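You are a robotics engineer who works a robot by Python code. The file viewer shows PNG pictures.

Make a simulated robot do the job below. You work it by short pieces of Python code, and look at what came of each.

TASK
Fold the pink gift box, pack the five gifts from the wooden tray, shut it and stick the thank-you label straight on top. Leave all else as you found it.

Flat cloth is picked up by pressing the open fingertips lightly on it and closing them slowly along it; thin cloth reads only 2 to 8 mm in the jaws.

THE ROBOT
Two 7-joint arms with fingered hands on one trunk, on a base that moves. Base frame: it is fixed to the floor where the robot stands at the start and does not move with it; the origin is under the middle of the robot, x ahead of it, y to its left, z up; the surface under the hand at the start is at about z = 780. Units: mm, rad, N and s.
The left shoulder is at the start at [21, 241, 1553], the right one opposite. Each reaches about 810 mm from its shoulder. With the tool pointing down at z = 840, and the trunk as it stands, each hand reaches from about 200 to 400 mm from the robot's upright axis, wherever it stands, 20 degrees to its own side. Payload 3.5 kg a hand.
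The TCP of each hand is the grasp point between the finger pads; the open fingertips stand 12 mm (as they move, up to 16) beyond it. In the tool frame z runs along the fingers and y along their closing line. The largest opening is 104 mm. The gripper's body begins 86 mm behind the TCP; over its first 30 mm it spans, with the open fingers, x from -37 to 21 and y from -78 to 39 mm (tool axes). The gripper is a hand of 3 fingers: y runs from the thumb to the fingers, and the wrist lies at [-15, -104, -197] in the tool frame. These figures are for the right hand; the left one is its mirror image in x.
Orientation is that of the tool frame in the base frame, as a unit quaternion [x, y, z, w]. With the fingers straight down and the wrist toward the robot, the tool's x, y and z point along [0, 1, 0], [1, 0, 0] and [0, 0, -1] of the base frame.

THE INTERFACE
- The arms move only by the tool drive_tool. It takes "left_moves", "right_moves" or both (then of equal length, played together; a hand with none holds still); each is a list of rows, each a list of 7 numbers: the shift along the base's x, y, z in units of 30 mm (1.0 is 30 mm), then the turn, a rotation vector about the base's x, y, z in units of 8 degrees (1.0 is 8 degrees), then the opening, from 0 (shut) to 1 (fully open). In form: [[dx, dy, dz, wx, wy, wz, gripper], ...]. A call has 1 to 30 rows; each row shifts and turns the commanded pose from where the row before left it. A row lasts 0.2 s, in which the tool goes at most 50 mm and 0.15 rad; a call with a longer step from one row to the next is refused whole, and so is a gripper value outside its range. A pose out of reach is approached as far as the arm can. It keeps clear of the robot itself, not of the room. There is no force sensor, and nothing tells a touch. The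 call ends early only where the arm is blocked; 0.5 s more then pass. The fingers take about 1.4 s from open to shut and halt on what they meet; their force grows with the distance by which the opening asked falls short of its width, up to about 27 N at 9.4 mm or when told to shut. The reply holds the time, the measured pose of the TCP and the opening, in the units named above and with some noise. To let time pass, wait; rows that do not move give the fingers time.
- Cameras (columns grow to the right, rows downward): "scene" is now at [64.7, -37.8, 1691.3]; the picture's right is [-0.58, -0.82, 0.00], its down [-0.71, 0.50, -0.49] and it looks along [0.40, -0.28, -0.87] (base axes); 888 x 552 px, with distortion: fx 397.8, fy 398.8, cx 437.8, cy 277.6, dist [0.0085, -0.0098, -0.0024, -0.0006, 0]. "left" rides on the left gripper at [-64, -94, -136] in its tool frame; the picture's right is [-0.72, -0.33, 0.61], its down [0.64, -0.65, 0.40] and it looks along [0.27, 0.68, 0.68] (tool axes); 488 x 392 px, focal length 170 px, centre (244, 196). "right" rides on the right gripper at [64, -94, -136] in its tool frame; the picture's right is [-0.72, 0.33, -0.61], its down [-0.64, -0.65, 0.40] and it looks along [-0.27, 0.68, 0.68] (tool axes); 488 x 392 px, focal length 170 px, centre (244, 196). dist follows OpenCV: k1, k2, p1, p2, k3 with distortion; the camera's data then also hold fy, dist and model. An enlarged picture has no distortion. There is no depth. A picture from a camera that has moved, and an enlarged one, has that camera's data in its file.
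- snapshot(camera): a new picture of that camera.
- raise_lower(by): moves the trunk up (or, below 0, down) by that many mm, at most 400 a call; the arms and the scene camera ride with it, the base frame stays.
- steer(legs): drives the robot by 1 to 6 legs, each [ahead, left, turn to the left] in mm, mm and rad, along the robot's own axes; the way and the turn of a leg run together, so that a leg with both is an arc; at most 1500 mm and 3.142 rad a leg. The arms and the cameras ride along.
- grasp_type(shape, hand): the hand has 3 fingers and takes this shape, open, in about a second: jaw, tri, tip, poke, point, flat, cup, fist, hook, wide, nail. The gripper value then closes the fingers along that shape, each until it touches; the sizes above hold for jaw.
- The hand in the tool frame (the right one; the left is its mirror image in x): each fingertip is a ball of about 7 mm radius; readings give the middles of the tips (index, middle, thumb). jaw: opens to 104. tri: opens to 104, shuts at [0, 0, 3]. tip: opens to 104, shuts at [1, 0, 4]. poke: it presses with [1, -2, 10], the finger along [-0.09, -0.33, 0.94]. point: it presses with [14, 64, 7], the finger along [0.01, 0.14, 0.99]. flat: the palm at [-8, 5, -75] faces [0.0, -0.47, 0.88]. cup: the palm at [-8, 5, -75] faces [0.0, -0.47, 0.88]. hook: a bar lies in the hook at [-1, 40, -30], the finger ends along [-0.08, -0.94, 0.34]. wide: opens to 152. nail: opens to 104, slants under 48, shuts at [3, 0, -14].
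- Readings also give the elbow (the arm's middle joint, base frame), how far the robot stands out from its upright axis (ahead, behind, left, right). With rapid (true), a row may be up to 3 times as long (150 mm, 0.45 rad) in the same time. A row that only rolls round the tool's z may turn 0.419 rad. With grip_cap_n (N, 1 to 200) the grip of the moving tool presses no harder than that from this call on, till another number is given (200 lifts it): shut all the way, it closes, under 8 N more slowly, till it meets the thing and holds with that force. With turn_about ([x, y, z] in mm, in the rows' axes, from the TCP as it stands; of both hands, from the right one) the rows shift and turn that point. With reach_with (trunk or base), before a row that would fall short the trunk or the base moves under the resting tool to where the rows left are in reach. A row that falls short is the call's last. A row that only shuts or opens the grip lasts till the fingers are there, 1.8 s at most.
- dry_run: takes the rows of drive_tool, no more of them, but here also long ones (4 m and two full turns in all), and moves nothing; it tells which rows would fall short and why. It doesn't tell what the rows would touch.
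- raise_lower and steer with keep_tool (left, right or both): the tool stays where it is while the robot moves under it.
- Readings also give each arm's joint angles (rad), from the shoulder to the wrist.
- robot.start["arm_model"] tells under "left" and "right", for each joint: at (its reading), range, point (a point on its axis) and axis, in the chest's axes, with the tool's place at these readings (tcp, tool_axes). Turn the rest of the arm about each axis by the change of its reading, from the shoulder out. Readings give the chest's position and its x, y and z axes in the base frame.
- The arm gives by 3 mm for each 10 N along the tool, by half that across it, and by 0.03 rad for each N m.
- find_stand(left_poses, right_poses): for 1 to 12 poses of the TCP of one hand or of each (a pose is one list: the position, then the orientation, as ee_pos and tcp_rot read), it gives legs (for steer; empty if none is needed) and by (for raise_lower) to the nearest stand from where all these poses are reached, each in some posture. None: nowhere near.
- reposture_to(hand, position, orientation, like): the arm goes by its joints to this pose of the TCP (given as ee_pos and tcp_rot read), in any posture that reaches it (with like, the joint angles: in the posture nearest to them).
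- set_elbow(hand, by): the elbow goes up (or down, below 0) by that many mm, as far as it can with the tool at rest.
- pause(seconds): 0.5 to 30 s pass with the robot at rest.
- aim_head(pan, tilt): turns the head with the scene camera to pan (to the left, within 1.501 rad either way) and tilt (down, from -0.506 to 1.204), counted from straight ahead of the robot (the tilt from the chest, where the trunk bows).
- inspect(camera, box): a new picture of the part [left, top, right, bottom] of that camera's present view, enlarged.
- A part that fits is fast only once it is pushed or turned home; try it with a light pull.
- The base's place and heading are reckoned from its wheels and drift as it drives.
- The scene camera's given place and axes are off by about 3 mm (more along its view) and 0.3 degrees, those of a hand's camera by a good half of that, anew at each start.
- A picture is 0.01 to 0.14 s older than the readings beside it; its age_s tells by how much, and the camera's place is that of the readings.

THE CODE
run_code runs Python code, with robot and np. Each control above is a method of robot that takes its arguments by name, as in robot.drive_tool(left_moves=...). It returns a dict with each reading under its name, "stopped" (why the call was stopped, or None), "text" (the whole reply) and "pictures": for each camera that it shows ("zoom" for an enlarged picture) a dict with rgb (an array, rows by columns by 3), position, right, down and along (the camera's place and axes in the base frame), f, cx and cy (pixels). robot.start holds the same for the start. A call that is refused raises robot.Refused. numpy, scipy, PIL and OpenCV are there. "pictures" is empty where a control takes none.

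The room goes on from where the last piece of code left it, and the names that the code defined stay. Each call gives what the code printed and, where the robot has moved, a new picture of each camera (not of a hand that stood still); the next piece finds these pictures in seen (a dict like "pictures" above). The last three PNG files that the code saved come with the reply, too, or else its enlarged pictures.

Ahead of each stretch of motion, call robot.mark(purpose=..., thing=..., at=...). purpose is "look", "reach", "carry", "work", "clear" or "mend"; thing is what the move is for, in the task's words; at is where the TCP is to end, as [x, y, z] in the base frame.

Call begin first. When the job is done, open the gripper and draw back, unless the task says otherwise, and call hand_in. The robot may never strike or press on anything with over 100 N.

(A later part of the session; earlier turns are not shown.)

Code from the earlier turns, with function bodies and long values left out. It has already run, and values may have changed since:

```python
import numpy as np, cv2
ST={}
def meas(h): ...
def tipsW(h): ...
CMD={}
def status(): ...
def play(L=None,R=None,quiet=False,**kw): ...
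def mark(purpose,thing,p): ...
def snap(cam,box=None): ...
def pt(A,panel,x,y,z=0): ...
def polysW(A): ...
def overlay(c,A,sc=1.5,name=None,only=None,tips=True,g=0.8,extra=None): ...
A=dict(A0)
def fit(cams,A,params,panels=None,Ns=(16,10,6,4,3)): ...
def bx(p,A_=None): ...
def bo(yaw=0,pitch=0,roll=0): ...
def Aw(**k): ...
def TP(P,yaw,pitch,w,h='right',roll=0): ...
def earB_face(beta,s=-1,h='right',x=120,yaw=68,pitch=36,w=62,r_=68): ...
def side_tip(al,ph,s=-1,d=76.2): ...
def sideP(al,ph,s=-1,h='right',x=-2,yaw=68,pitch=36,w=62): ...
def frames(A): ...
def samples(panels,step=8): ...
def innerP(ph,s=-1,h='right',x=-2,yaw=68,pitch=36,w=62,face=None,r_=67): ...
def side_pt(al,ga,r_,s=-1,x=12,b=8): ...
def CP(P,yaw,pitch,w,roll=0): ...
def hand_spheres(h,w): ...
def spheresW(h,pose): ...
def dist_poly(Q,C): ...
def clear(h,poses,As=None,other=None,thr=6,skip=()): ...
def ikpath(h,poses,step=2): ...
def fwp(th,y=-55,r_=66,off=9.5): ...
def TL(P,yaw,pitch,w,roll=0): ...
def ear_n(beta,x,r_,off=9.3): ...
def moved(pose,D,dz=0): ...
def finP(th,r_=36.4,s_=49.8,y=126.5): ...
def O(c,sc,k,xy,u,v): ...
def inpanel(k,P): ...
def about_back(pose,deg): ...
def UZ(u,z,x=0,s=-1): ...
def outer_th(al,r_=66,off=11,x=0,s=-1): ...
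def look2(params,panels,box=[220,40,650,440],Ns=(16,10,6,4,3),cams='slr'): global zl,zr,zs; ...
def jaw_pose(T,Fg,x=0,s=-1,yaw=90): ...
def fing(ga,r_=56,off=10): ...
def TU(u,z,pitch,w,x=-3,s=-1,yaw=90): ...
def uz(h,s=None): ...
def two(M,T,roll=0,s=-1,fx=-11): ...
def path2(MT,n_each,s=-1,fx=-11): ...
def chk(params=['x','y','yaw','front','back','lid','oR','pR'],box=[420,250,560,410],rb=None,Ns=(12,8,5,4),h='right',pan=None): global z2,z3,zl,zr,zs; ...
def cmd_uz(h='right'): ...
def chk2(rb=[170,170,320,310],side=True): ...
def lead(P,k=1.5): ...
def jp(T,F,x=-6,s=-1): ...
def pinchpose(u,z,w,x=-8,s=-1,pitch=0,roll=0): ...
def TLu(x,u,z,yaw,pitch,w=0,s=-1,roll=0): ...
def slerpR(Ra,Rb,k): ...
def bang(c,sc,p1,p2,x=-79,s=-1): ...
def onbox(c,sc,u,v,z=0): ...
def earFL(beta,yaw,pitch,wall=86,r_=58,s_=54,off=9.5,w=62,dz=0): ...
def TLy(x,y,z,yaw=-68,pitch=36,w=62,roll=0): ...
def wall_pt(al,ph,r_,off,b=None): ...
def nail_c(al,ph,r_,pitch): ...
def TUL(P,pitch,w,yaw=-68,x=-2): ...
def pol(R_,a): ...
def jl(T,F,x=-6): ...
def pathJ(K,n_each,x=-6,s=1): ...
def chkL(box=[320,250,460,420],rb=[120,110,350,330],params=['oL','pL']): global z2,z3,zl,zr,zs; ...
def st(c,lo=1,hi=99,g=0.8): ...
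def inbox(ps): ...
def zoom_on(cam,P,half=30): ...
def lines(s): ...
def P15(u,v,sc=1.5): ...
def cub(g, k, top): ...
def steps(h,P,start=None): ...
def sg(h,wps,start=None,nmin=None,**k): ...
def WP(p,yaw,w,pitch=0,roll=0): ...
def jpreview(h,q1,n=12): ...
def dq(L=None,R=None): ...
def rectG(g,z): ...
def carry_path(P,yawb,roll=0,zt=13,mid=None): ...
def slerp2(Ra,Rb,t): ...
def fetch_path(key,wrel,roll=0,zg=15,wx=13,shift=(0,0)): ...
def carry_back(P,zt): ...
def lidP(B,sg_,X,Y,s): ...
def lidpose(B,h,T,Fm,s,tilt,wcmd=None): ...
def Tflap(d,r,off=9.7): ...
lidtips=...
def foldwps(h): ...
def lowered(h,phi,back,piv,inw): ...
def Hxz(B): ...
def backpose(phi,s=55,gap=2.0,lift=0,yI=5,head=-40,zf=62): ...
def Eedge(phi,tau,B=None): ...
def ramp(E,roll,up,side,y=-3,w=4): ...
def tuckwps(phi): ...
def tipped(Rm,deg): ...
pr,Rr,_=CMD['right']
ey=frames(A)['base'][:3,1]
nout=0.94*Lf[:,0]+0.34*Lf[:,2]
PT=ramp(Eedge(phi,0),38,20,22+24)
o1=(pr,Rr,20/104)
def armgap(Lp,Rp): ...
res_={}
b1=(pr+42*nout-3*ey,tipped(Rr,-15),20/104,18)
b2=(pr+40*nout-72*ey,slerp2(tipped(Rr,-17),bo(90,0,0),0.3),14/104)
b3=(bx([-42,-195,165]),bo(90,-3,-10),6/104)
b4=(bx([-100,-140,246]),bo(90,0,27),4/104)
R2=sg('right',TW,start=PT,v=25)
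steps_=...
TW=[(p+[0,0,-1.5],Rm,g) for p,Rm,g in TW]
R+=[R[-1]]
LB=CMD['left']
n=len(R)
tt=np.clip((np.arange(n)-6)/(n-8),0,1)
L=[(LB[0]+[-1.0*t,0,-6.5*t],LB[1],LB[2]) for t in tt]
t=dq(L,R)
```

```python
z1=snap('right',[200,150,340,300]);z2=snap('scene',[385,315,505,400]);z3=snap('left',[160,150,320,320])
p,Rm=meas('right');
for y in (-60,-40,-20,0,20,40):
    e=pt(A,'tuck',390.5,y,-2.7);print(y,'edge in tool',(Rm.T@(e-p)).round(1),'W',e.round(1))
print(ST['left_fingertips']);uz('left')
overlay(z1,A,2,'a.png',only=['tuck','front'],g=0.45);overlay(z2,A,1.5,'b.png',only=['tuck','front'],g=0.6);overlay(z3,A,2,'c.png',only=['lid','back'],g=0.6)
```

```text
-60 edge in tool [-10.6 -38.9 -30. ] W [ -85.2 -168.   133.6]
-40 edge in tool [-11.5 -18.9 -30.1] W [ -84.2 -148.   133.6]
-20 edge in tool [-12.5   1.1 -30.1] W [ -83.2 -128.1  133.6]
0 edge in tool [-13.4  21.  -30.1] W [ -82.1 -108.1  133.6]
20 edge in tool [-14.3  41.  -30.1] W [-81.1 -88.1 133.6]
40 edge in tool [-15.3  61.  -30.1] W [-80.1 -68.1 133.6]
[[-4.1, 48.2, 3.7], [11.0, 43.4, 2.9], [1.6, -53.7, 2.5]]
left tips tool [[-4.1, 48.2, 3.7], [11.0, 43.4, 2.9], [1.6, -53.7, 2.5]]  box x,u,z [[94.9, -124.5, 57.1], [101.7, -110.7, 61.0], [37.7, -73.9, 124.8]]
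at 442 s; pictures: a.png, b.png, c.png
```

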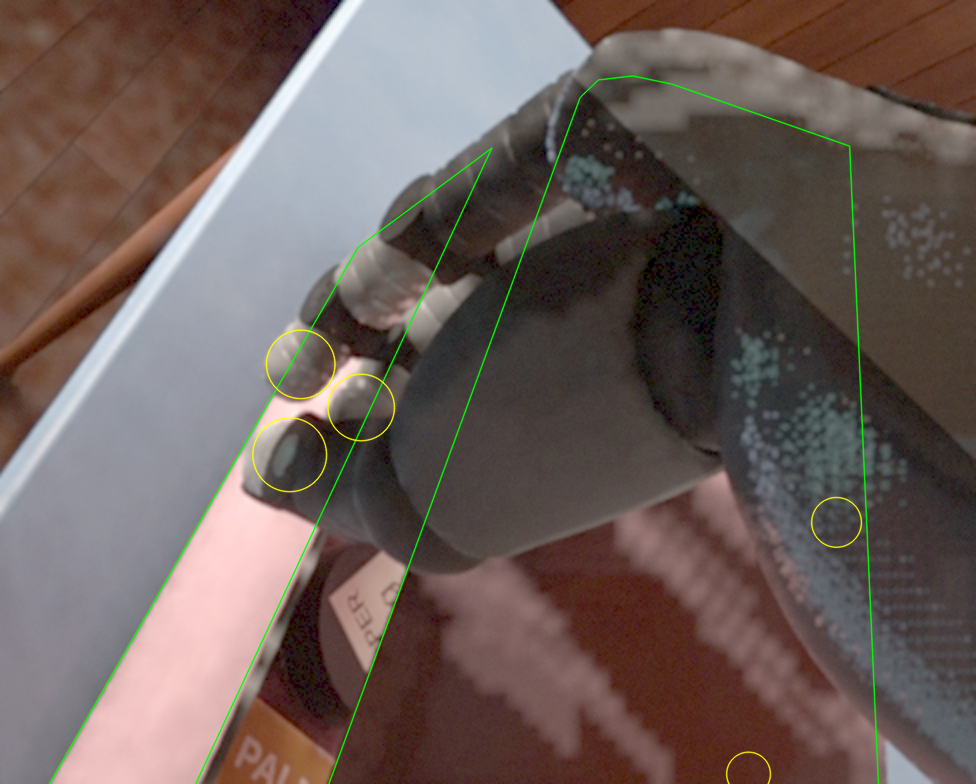

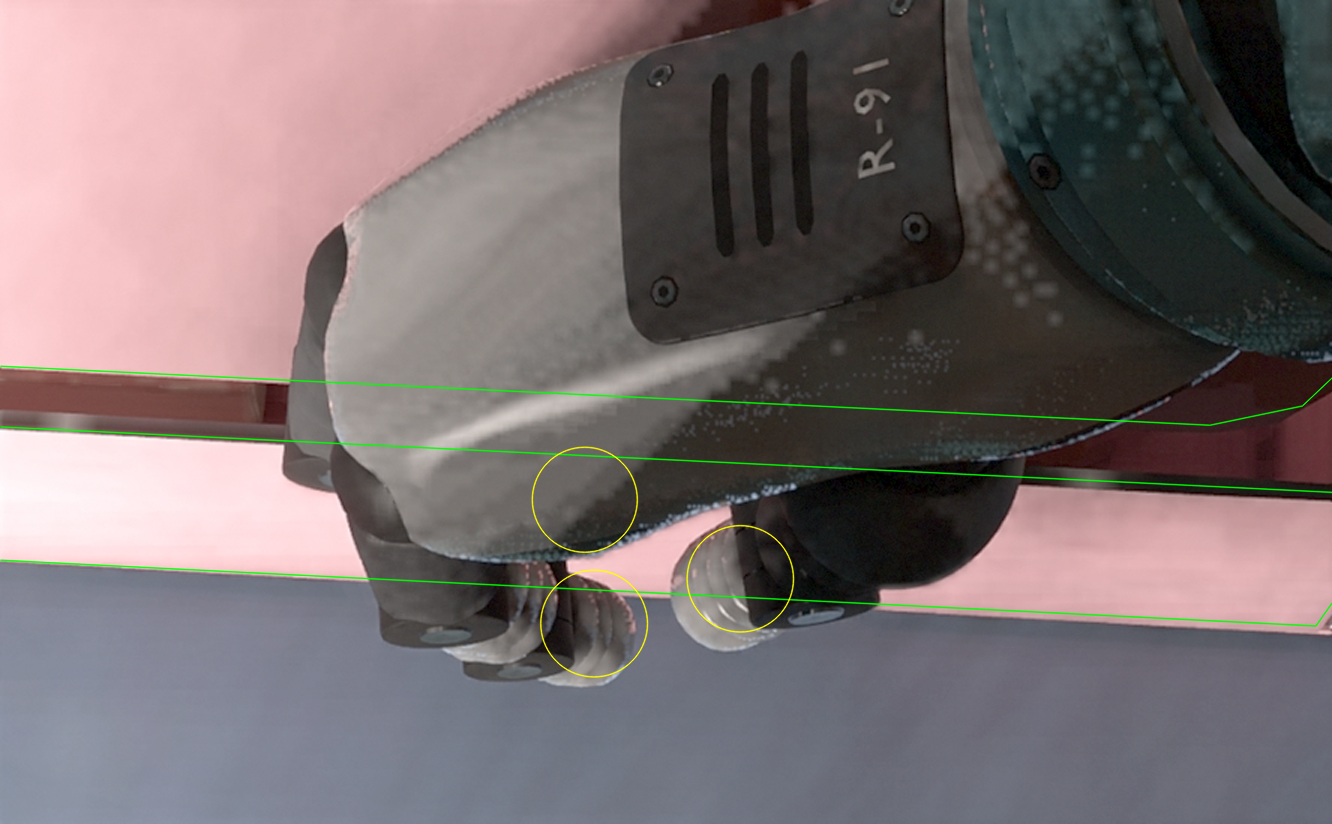

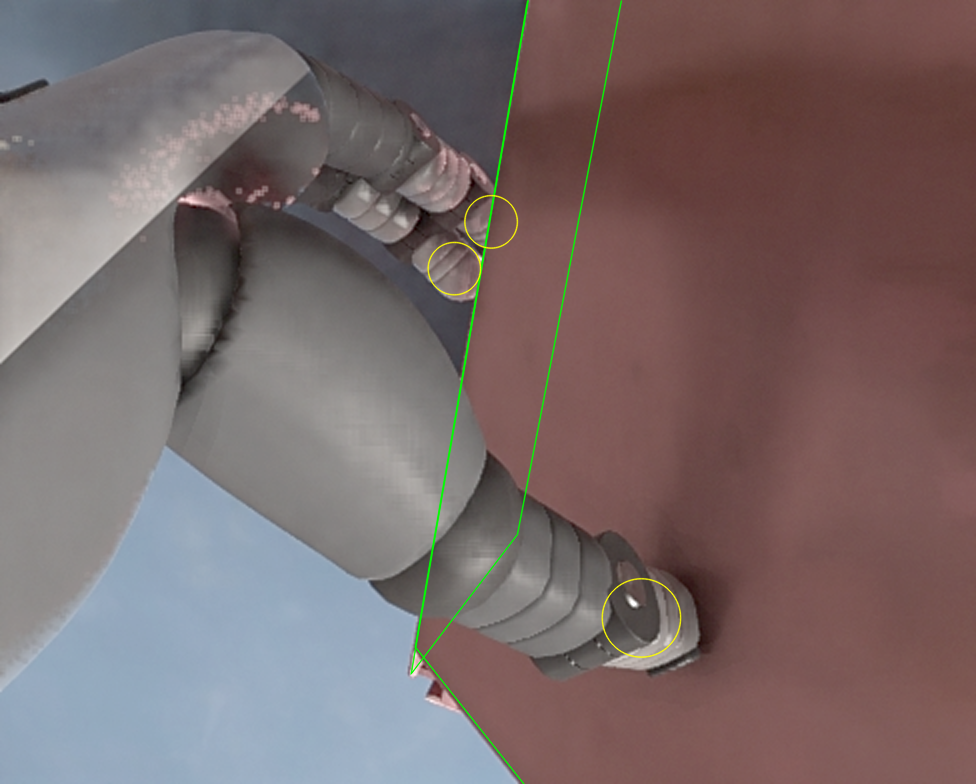

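```python
pa,Ra=meas('right');Rr=CMD['right'][1];g4=4/104;R00=bo(90,0,0)
wps=[(pa+[-8,0,2],Rr,g4,8),(pa+[-18,0,16],Rr,g4,12),(pa+[-27,0,32],Rr,g4,16),(pa+[-44,0,48],R00,g4,20),(pa+[-42,0,92],R00,g4,24),(pa+[-10,0,99],R00,g4,20)]
R=sg('right',wps);t=dq(None,R);print(len(R),t)
if 'every row' in t:
    mark('mend','tuck flap of the gift box',R[-1][0]);play(None,R)
    A.update(x=8,yaw=-2,lid=180-A['back']-35,tuck=42)
    zs=snap('scene',[300,200,580,420]);zl=snap('left');zr=snap('right')
    fit([zs,zl,zr],A,['x','y','yaw','lid','tuck'],['base','front','back','lid','tuck','oL','oR'],Ns=(16,12,8,5,4))
    lidtips('left');uz('right');uz('left')
    overlay(zs,A,1.5,'a.png',only=['lid','tuck','front']);overlay(zl,A,2,'b.png',only=['lid','tuck','back']);overlay(zr,A,2,'c.png',only=['lid','tuck','front'])
```

```text
9 right hand would fall short: row 7 (row 7: the arm would meet the robot's body; short by 27.0 mm and 0.0 rad; another posture of the arm reaches the last pose; with reach_with the robot looks for a place from w
at 442 s; pictures: scene
```

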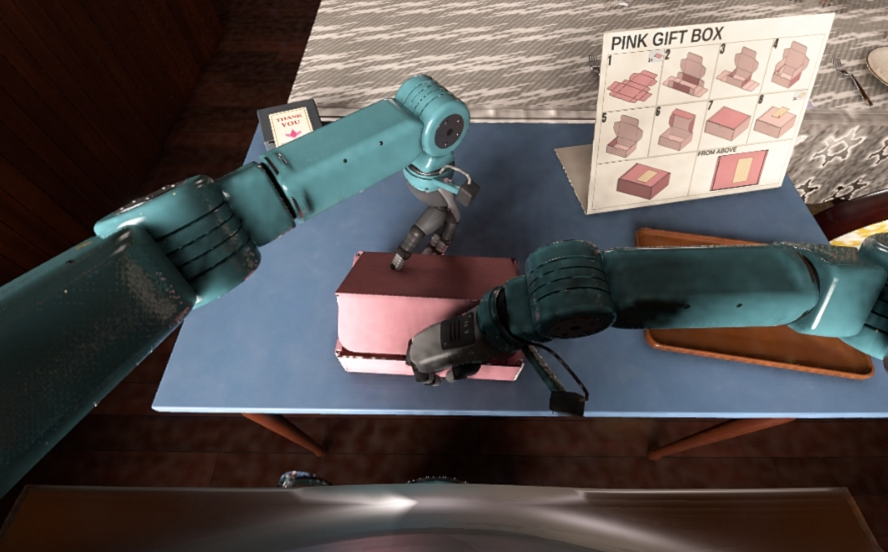

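```python
wps=[(pa+[-8,0,2],Rr,g4,8),(pa+[-19,0,16],bo(90,0,2),g4,12),(pa+[-31,0,32],bo(90,0,8),g4,16),(pa+[-50,0,48],bo(90,0,15),g4,20),(pa+[-42,0,94],bo(90,0,17),g4,24),(pa+[-10,0,101],bo(90,0,8),g4,20)]
R=sg('right',wps);t=dq(None,R);print(len(R),t)
if 'every row' in t:
    mark('mend','tuck flap of the gift box',R[-1][0]);play(None,R)
    A.update(x=8,yaw=-2,lid=180-A['back']-35,tuck=42)
    zs=snap('scene',[300,200,580,420]);zl=snap('left');zr=snap('right')
    fit([zs,zl,zr],A,['x','y','yaw','lid','tuck'],['base','front','back','lid','tuck','oL','oR'],Ns=(16,12,8,5,4))
    lidtips('left');uz('right');uz('left')
    overlay(zs,A,1.5,'a.png',only=['lid','tuck','front']);overlay(zl,A,2,'b.png',only=['lid','tuck','back']);overlay(zr,A,2,'c.png',only=['lid','tuck','front'])
```

```text
10 every row is in reach
["right joints allow a turn about the tool's z of: [0.349, -3.491]"]
left at [ 85.2 -89.2  87.1] err [ 0.8 -1.4  1.6] rot [ 0.2  0.1 -0.1] w 78.7 q [ 1.17  0.02 -1.22  1.03  0.98 -1.64  0.21]
right at [-106.1 -130.9  205.8] err [-1.2 -1.8  1.6] rot [ 0.1  0.4 -0.1] w 4.2 q [ 1.31  0.63 -1.42  2.3   1.36 -1.05  0.14]
{'x': 7.7, 'y': -113.8, 'yaw': -1.7, 'lid': 64.6, 'tuck': 40.7} n [188, 48, 158] rms 0.52
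left X,Y,s (index, middle, thumb) [[-14.4, -115.0, -15.5], [-6.9, -100.6, -24.1], [9.0, -66.8, 55.7]]
right tips tool [[5.8, 8.7, 4.0], [-11.4, 8.9, 3.7], [0.3, -10.5, 2.3]]  box x,u,z [[-119.3, -116.3, 202.7], [-102.2, -116.1, 200.5], [-114.0, -96.9, 203.6]]
left tips tool [[-6.5, 43.5, 4.6], [11.7, 42.1, 3.6], [0.8, -45.3, 3.8]]  box x,u,z [[95.9, -125.3, 55.4], [107.1, -110.9, 57.1], [48.7, -77.1, 113.6]]
at 445 s; pictures: scene, right, left, a.png, b.png, c.png
```

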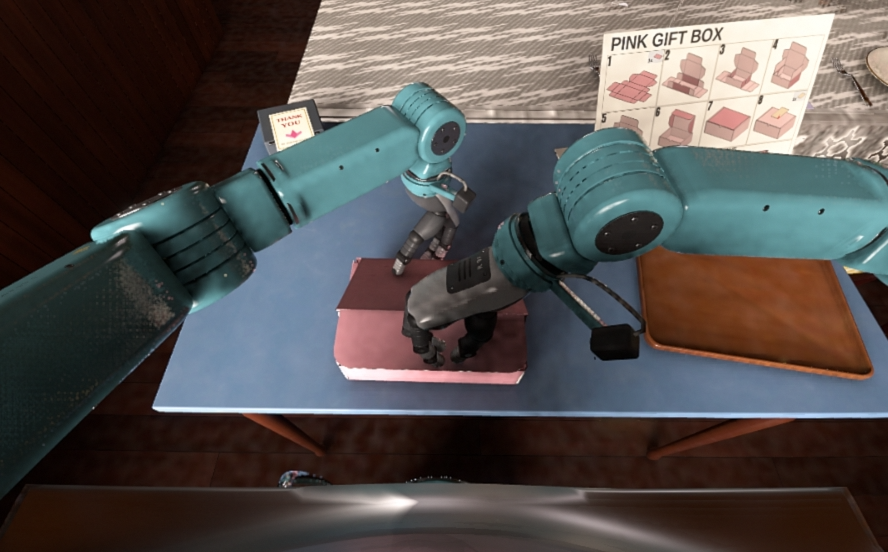

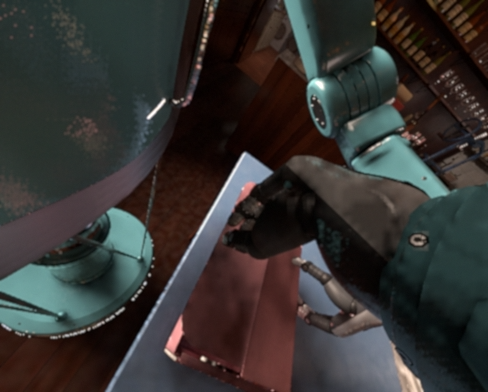

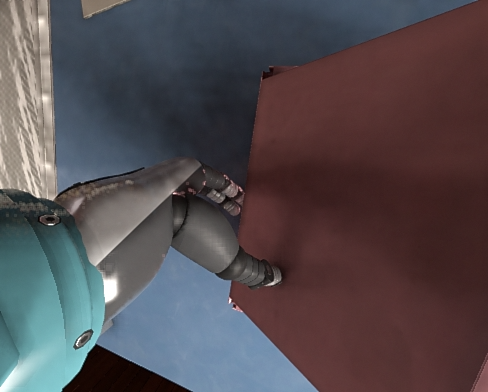

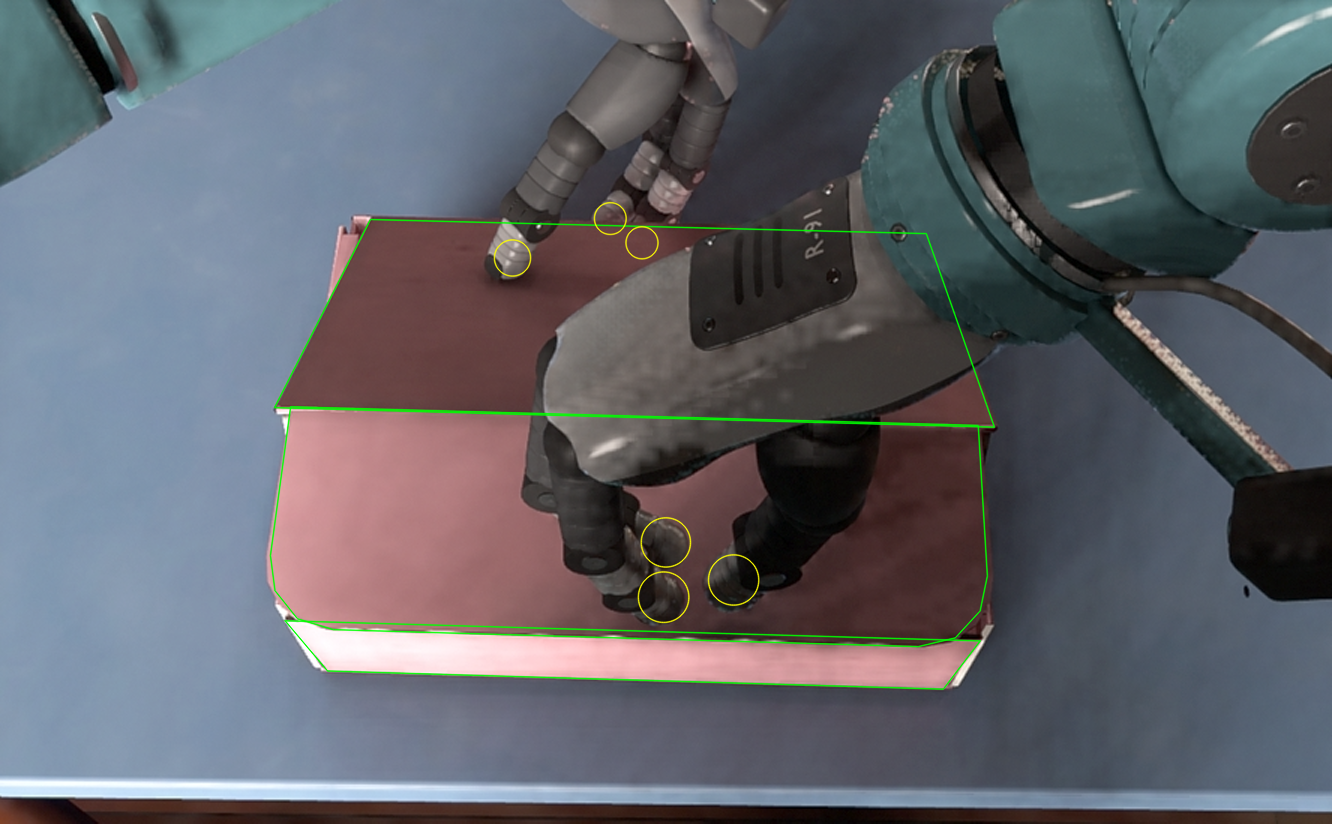

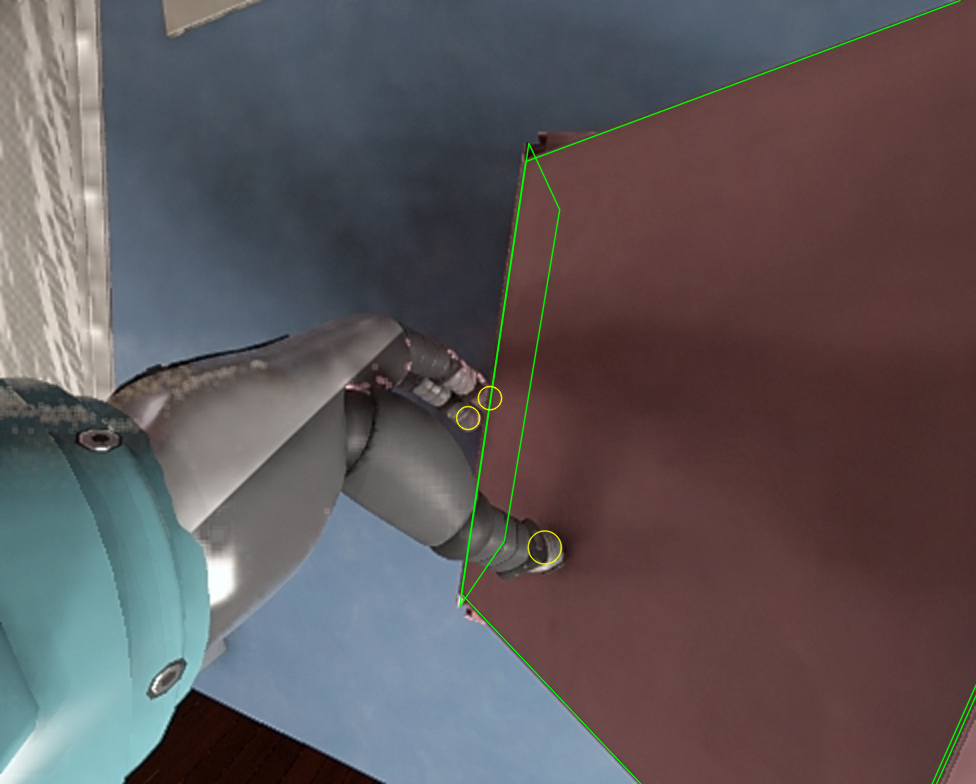

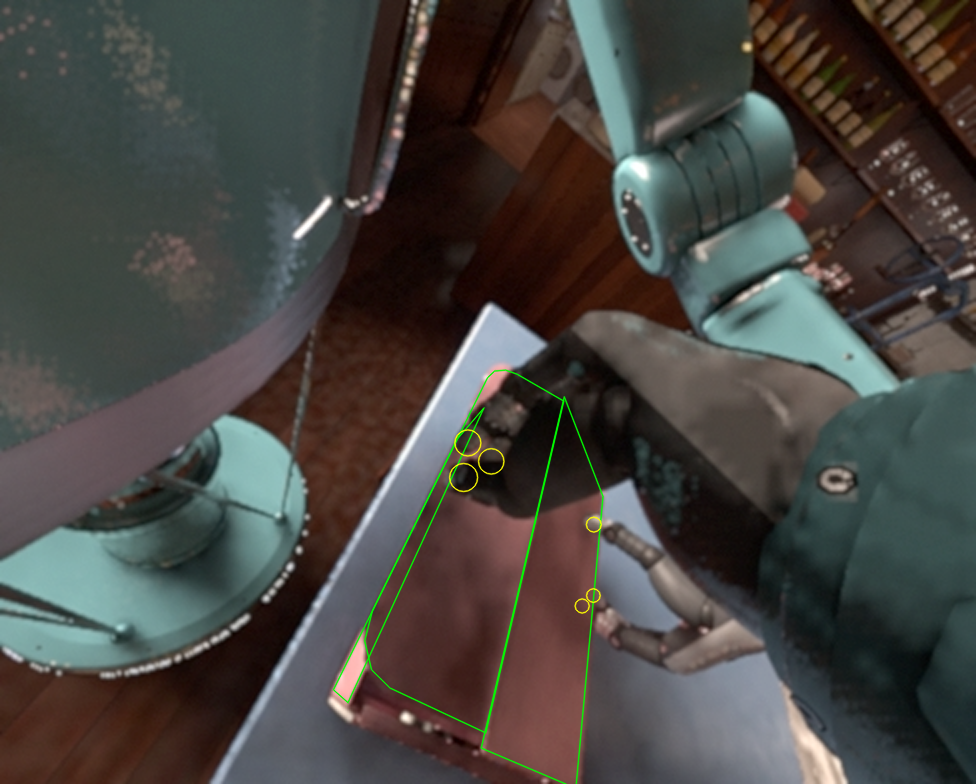

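```python
def facepush(phi,tau,roll,r=55,off=0,dx=0,y=-2):
    H=Hxz(A);a=np.radians(phi);C=H+159.5*np.array([-np.cos(a),np.sin(a)]);ps=np.radians(phi-tau)
    N=C+r*np.array([-np.cos(ps),np.sin(ps)])+(2.7+off)*np.array([np.sin(ps),np.cos(ps)])
    Rm=bo(90,0,roll);return (bx([N[0]+dx,y,N[1]-1.2])-Rm@np.array([-14,9,14.]),Rm,4/104)
FP=[facepush(32.8,41,8,off=3),facepush(32.8,52,6,dx=1),facepush(32.8,64,3,dx=2),facepush(32.8,76,-1,dx=3),facepush(32.8,88,-5,dx=4),facepush(32.8,100,-9,dx=4.5)]
R=sg('right',[FP[0]],v=12)+sg('right',FP[1:],start=FP[0],v=7);R+=[R[-1]]
t=dq(None,R);print(len(R),t,[inbox(p)[0] for p in FP])
if 'every row' in t:
    mark('work','tuck flap of the gift box',FP[-1][0]);play(None,R)
    A.update(x=10,tuck=95)
    zs=snap('scene',[300,200,580,420]);zl=snap('left');zr=snap('right')
    fit([zs,zl,zr],A,['x','y','yaw','lid','tuck'],['base','front','back','lid','tuck','oL','oR'],Ns=(16,12,8,5,4))
    lidtips('left');uz('right');print('phi',180-A['back']-A['lid'],'edge',Eedge(180-A['back']-A['lid'],A['tuck']))
    overlay(zs,A,1.5,'a.png',only=['lid','tuck','front']);overlay(zr,A,2,'c.png',only=['lid','tuck','front'],g=0.6)
```

```text
13 every row is in reach [[-110.2, -11.0, 176.2], [-107.3, -11.0, 162.4], [-102.7, -11.0, 151.1], [-96.2, -11.0, 140.6], [-87.8, -11.0, 131.7], [-78.4, -11.0, 124.5]]
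["right joints allow a turn about the tool's z of: [0.349, -3.665]"]
left at [ 85.6 -89.4  85.6] err [ 1.2 -1.5  0.1] rot [ 0.  -0.1 -0. ] w 76.6 q [ 1.17  0.03 -1.22  1.04  0.98 -1.63  0.21]
right at [ -72.5 -123.   125.8] err [-1.5 -0.6  1.3] rot [ 0.2  0.1 -0.2] w 4.2 q [ 1.14  0.6  -1.56  2.26  0.83 -0.99  0.11]
{'x': 12.0, 'y': -118.3, 'yaw': -0.2, 'lid': 64.1, 'tuck': 97.6} n [67, 27, 53] rms 0.84
left X,Y,s (index, middle, thumb) [[-17.8, -114.7, -14.7], [-10.6, -101.5, -24.6], [6.6, -64.5, 57.7]]
right tips tool [[5.8, 8.7, 4.0], [-11.4, 8.9, 3.7], [0.3, -10.5, 2.3]]  box x,u,z [[-89.3, -131.8, 121.0], [-72.4, -131.5, 123.9], [-84.7, -112.5, 123.4]]
phi 33.33543904978745 edge [-75.88 101.3 ]
at 448 s; pictures: scene, right, a.png, c.png
```

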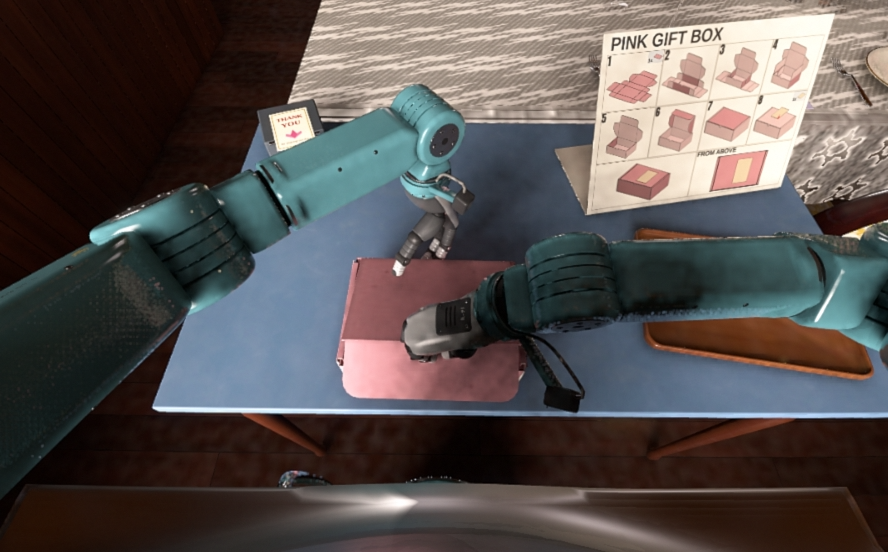

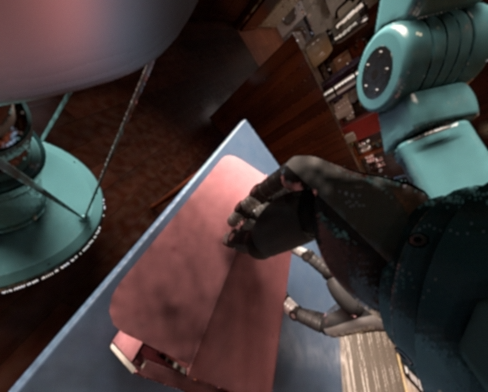

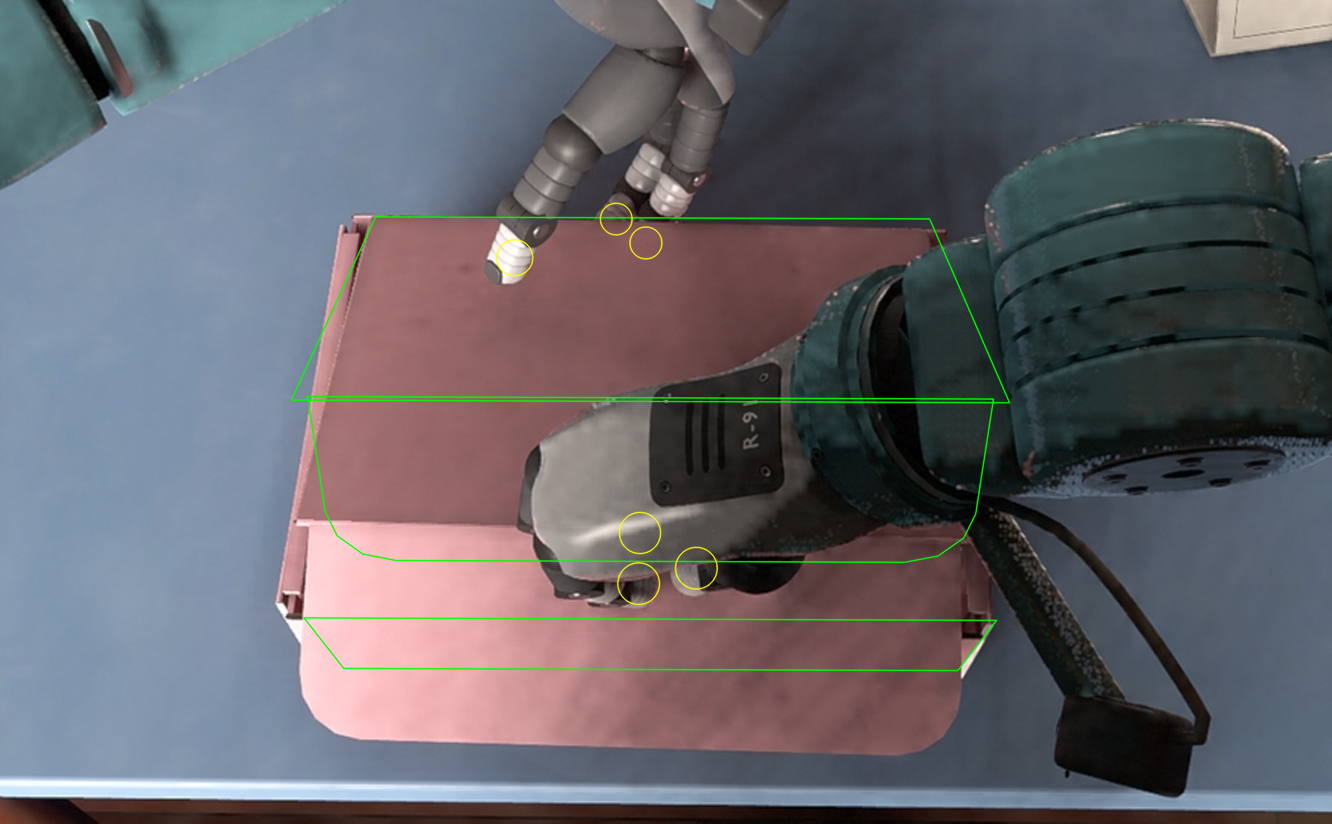

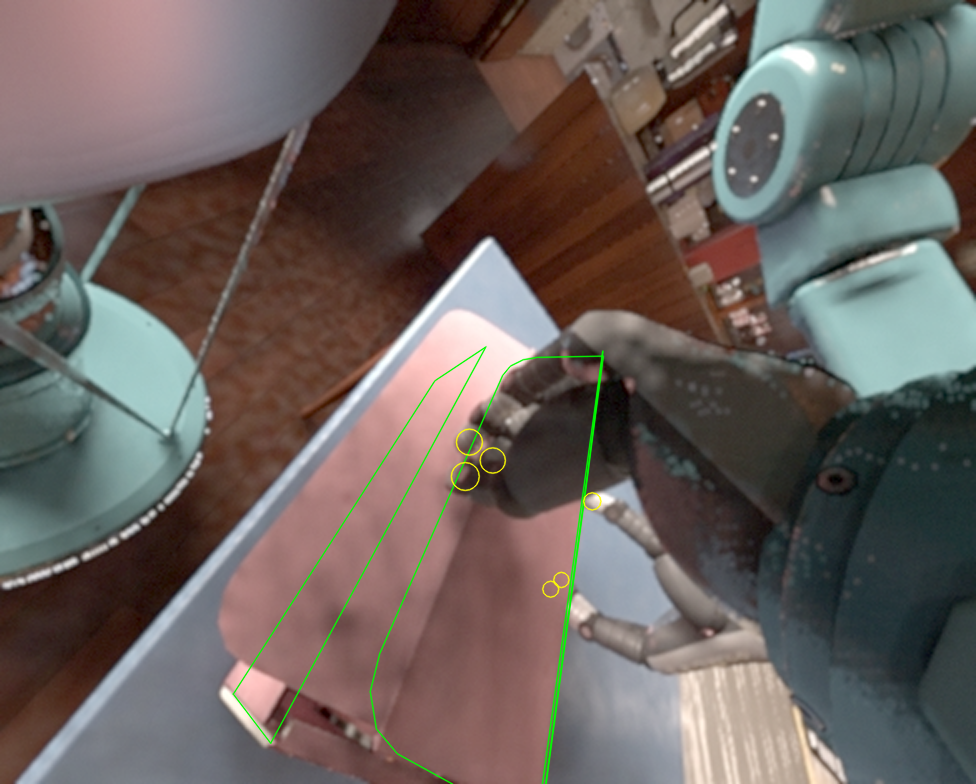

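```python
A.update(x=8.5,y=-113.8,yaw=-1.7,lid=180-A['back']-13,tuck=41)
fit([zs,zl,zr],A,['x','y','yaw','lid','tuck'],['base','front','back','lid','tuck','oL','oR'],Ns=(16,12,8,5,4))
HV=TP([-122,-15,190],90,30,46,'right',4)
pa,Ra,_=CMD['right']
R=sg('right',[(pa+[-12,0,45],bo(90,8,-3),12/104,12),(HV[0],HV[1],HV[2],16)],w=0.1)
LB=CMD['left'];L=sg('left',[(LB[0]+[0,0,3],LB[1],LB[2])],nmin=len(R))
t=dq(L,R);print(len(R),t)
if 'every row' in t:
    mark('mend','tuck flap of the gift box',HV[0]);play(L,R)
    zs=snap('scene',[300,200,580,420]);zl=snap('left');zr=snap('right')
    overlay(zs,A,1.5,'a.png',only=['lid','tuck','front']);overlay(zr,A,2,'c.png',only=['lid','tuck','front'],g=0.6)
```

```text
{'x': 7.5, 'y': -114.4, 'yaw': -1.7, 'lid': 82.9, 'tuck': 31.9} n [144, 103, 130] rms 0.52
8 every row is in reach
["left joints allow a turn about the tool's z of: [0.698, -1.222]", "right joints allow a turn about the tool's z of: [0.349, 0.0]"]
left at [ 84.6 -87.8  88.6] err [ 0.2 -0.   0.1] rot [ 0.1 -0.2  0.1] w 75.5 q [ 1.17  0.03 -1.22  1.06  0.98 -1.64  0.22]
right at [-117.1  -99.5  206.9] err [-3.1  1.   0. ] rot [0.3 0.3 0. ] w 44.2 q [ 1.08  0.84 -1.49  2.35  1.3  -0.43 -0.22]
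at 451 s; pictures: scene, right, left, a.png, c.png
```

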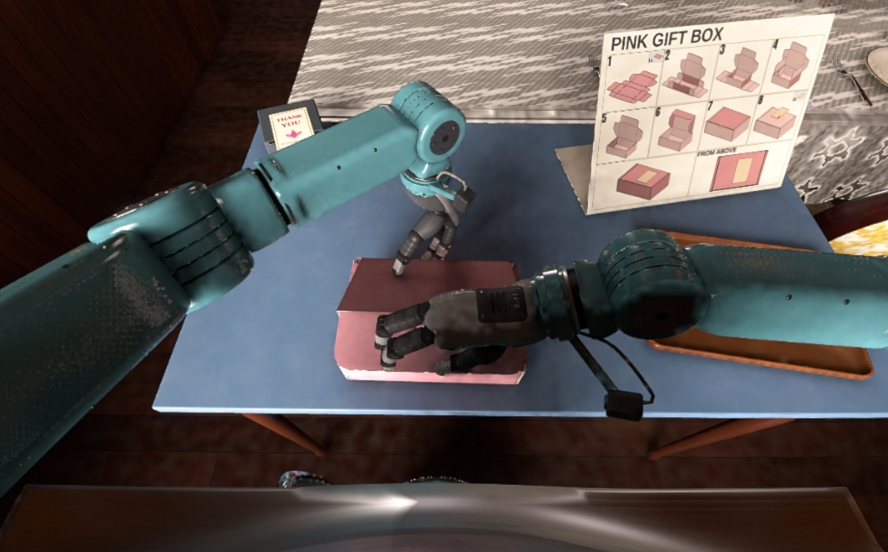

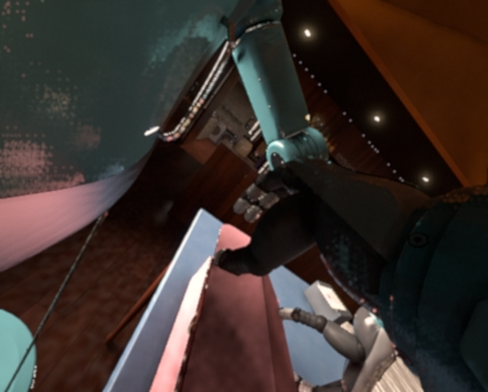

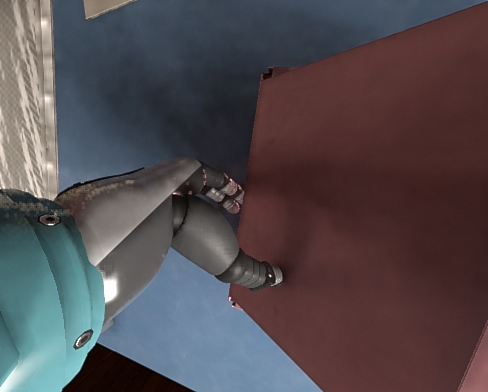

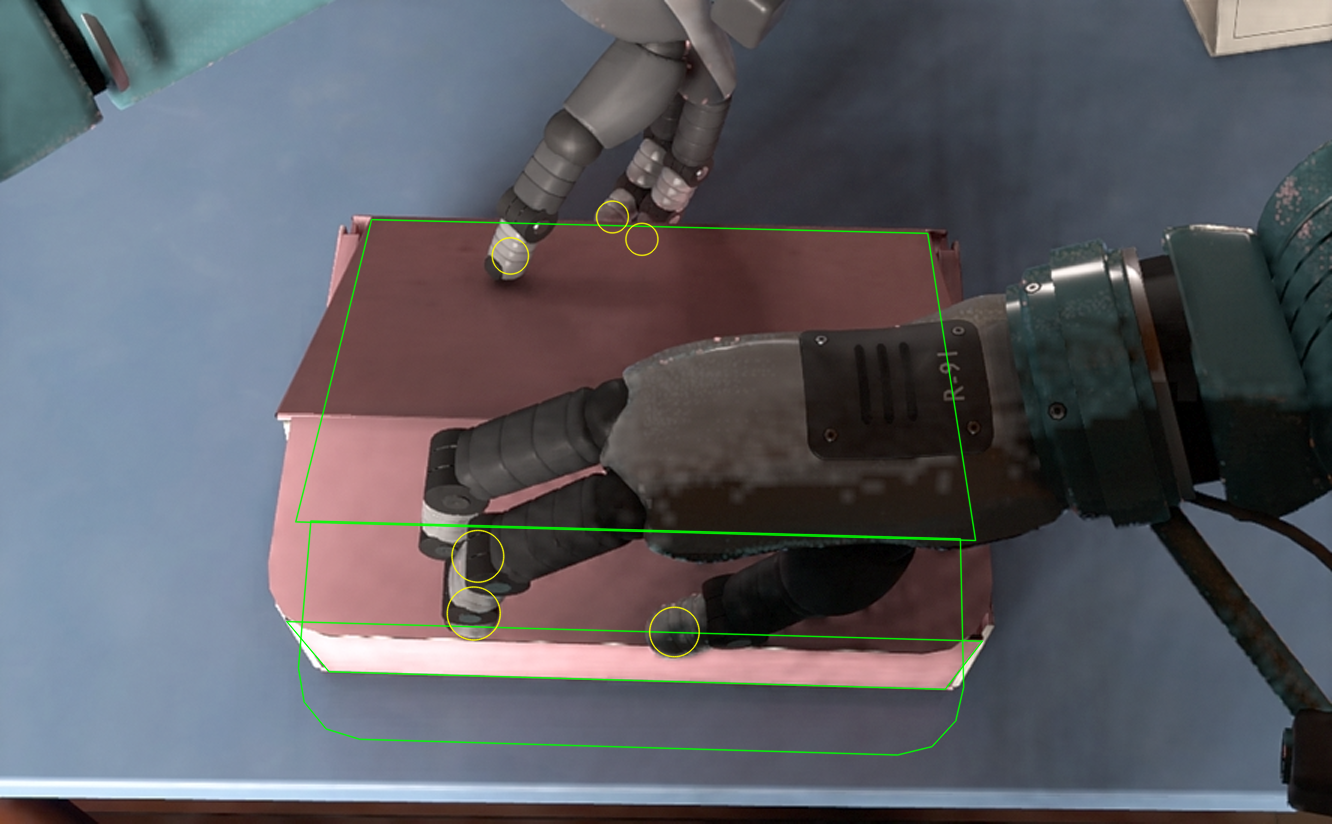

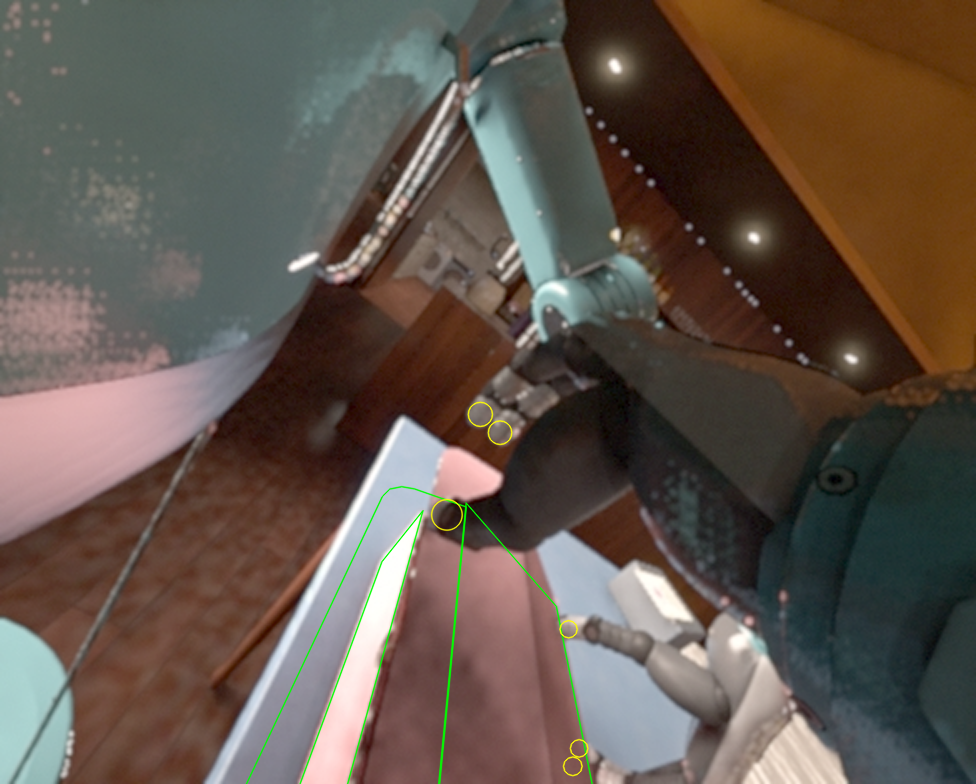

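```python
import inspect as _i
A.update(lid=180-A['back']-32,tuck=40)
cs=snap('scene');cl=snap('left');cr=snap('right')
zs=zoom_on('scene',bx([0,0,90]),130)
fit([zs,cl,cr],A,['x','y','yaw','lid','tuck'],['lid','tuck','front','back','oL','oR'])
print('phi',180-A['back']-A['lid'])
overlay(zs,A,1.2,'a.png',only=['lid','tuck','front','oL','oR']);overlay(cl,A,2,'b.png',only=['lid','tuck','front']);overlay(cr,A,2,'c.png',only=['lid','tuck','front'])
status()
for h in ('left','right'): print(h,inbox(CMD[h]),[(np.linalg.inv(frames(A)['base'])@np.r_[t,1])[:3].round(1) for t in tipsW(h)])
```

```text
{'x': 7.5, 'y': -113.8, 'yaw': -1.8, 'lid': 65.4, 'tuck': 41.2} n [140, 56, 153] rms 0.51
phi 31.942244007872517
left at [ 84.6 -87.8  88.6] err [ 0.2 -0.   0.1] rot [ 0.1 -0.2  0.1] w 75.5 q [ 1.17  0.03 -1.22  1.06  0.98 -1.64  0.22]
right at [-117.1  -99.5  206.9] err [-3.1  1.   0. ] rot [0.3 0.3 0. ] w 44.2 q [ 1.08  0.84 -1.49  2.35  1.3  -0.43 -0.22]
left ([76.1, 28.3, 88.5], [np.float64(-39.4), np.float64(-40.3), np.float64(0.0)], 75.7) [array([97.2,  2.8, 56.3]), array([108.5,  16.2,  56.5]), array([ 48.2,  51.4, 116.1])]
right ([-121.8, 9.5, 206.9], [np.float64(90.1), np.float64(30.0), np.float64(4.0)], 46.0) [array([-131.1,   38.1,  219.2]), array([-114.4,   38.7,  217.5]), array([-124.2,  -15. ,  189.2])]
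at 451 s; pictures: a.png, b.png, c.png
```

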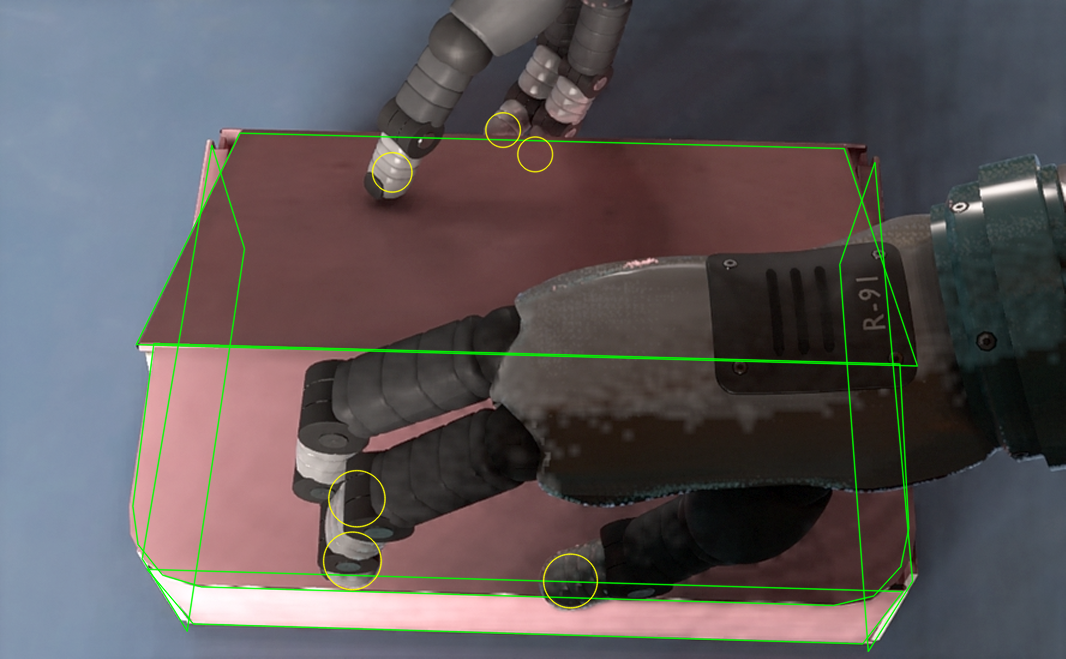

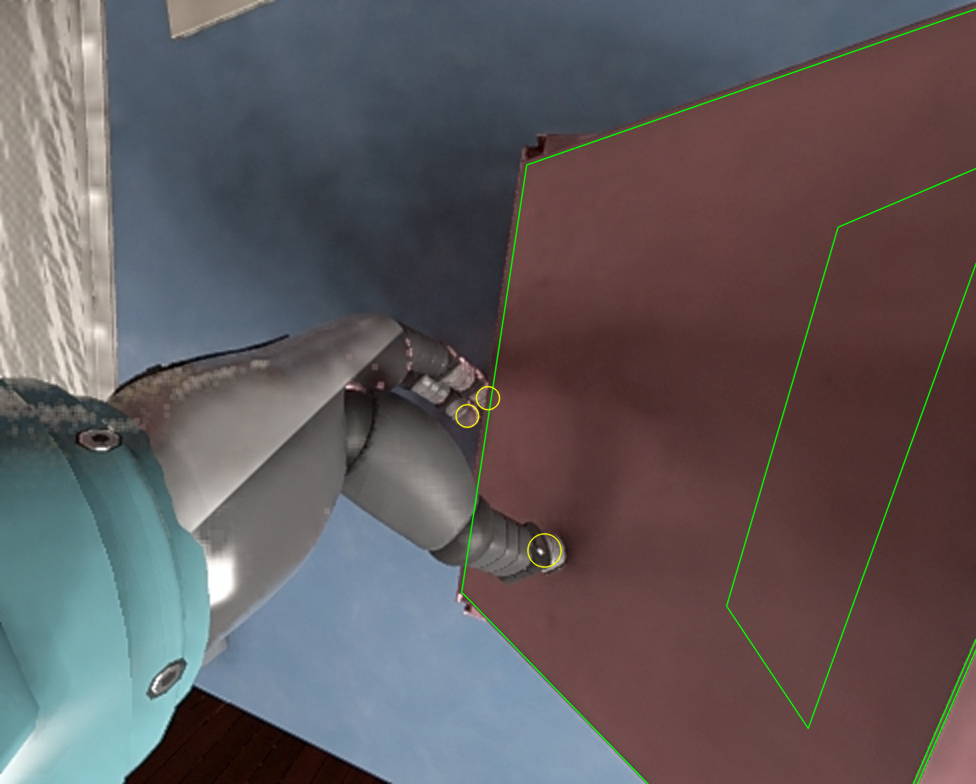

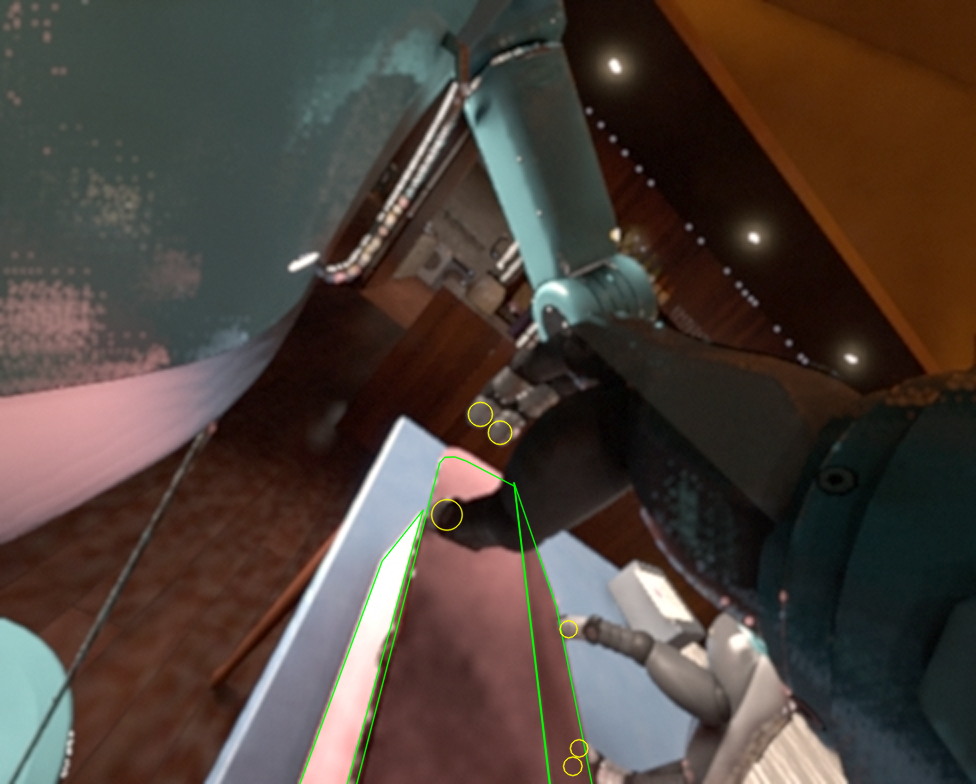

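```python
def tside(phi,tau,dz=8,give=0,y=-15,pitch=30,w=46,roll=0):
    E=Eedge(phi,tau);return TP([E[0]-8.8+give,y,E[1]-dz],90,pitch,w,'right',roll)
print([ (t,Eedge(32,t).round(1)) for t in (41,50,60,70,80,90,95,100)])
wp=[tside(32,41,-14,-2.5,roll=1),tside(32,41,3,-1.5),tside(32,48,5,0.5),tside(32.3,56,6.5,1.5),tside(32.6,64,7.5,2.5),tside(33,72,8,3)]
R1=sg('right',wp[:2],v=16)+sg('right',wp[2:],start=wp[1],v=5)
print(len(R1),dq(None,R1))
wp2=[tside(33.3,80,8,3),tside(33.5,87,8,3),tside(33.5,93,8,3)]
R2=sg('right',wp2,start=wp[-1],v=5)
print(dq(None,R1+R2))
for p in (wp[1],wp[-1],wp2[-1]):
    n,C,r_=spheresW('right',p);Bi=np.linalg.inv(frames(A)['base']);Cb=(C@Bi[:3,:3].T+Bi[:3,3])
    print(inbox(p))
```

```text
[(41, array([-115.8,  153.3])), (50, array([-113.5,  142.2])), (60, array([-109.1,  130.5])), (70, array([-102.6,  119.7])), (80, array([-94.4, 110.2])), (90, array([-84.7, 102.2])), (95, array([-79.3,  98.9])), (100, array([-73.7,  96.1]))]
12 every row is in reach
every row is in reach
([-126.1, 10.2, 167.2], [np.float64(90.0), np.float64(30.0), np.float64(0.0)], 46.0)
([-106.2, 10.2, 129.9], [np.float64(90.0), np.float64(30.0), np.float64(0.0)], 46.0)
([-86.6, 10.2, 113.6], [np.float64(90.0), np.float64(30.0), np.float64(0.0)], 46.0)
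at 451 s; pictures: scene
```

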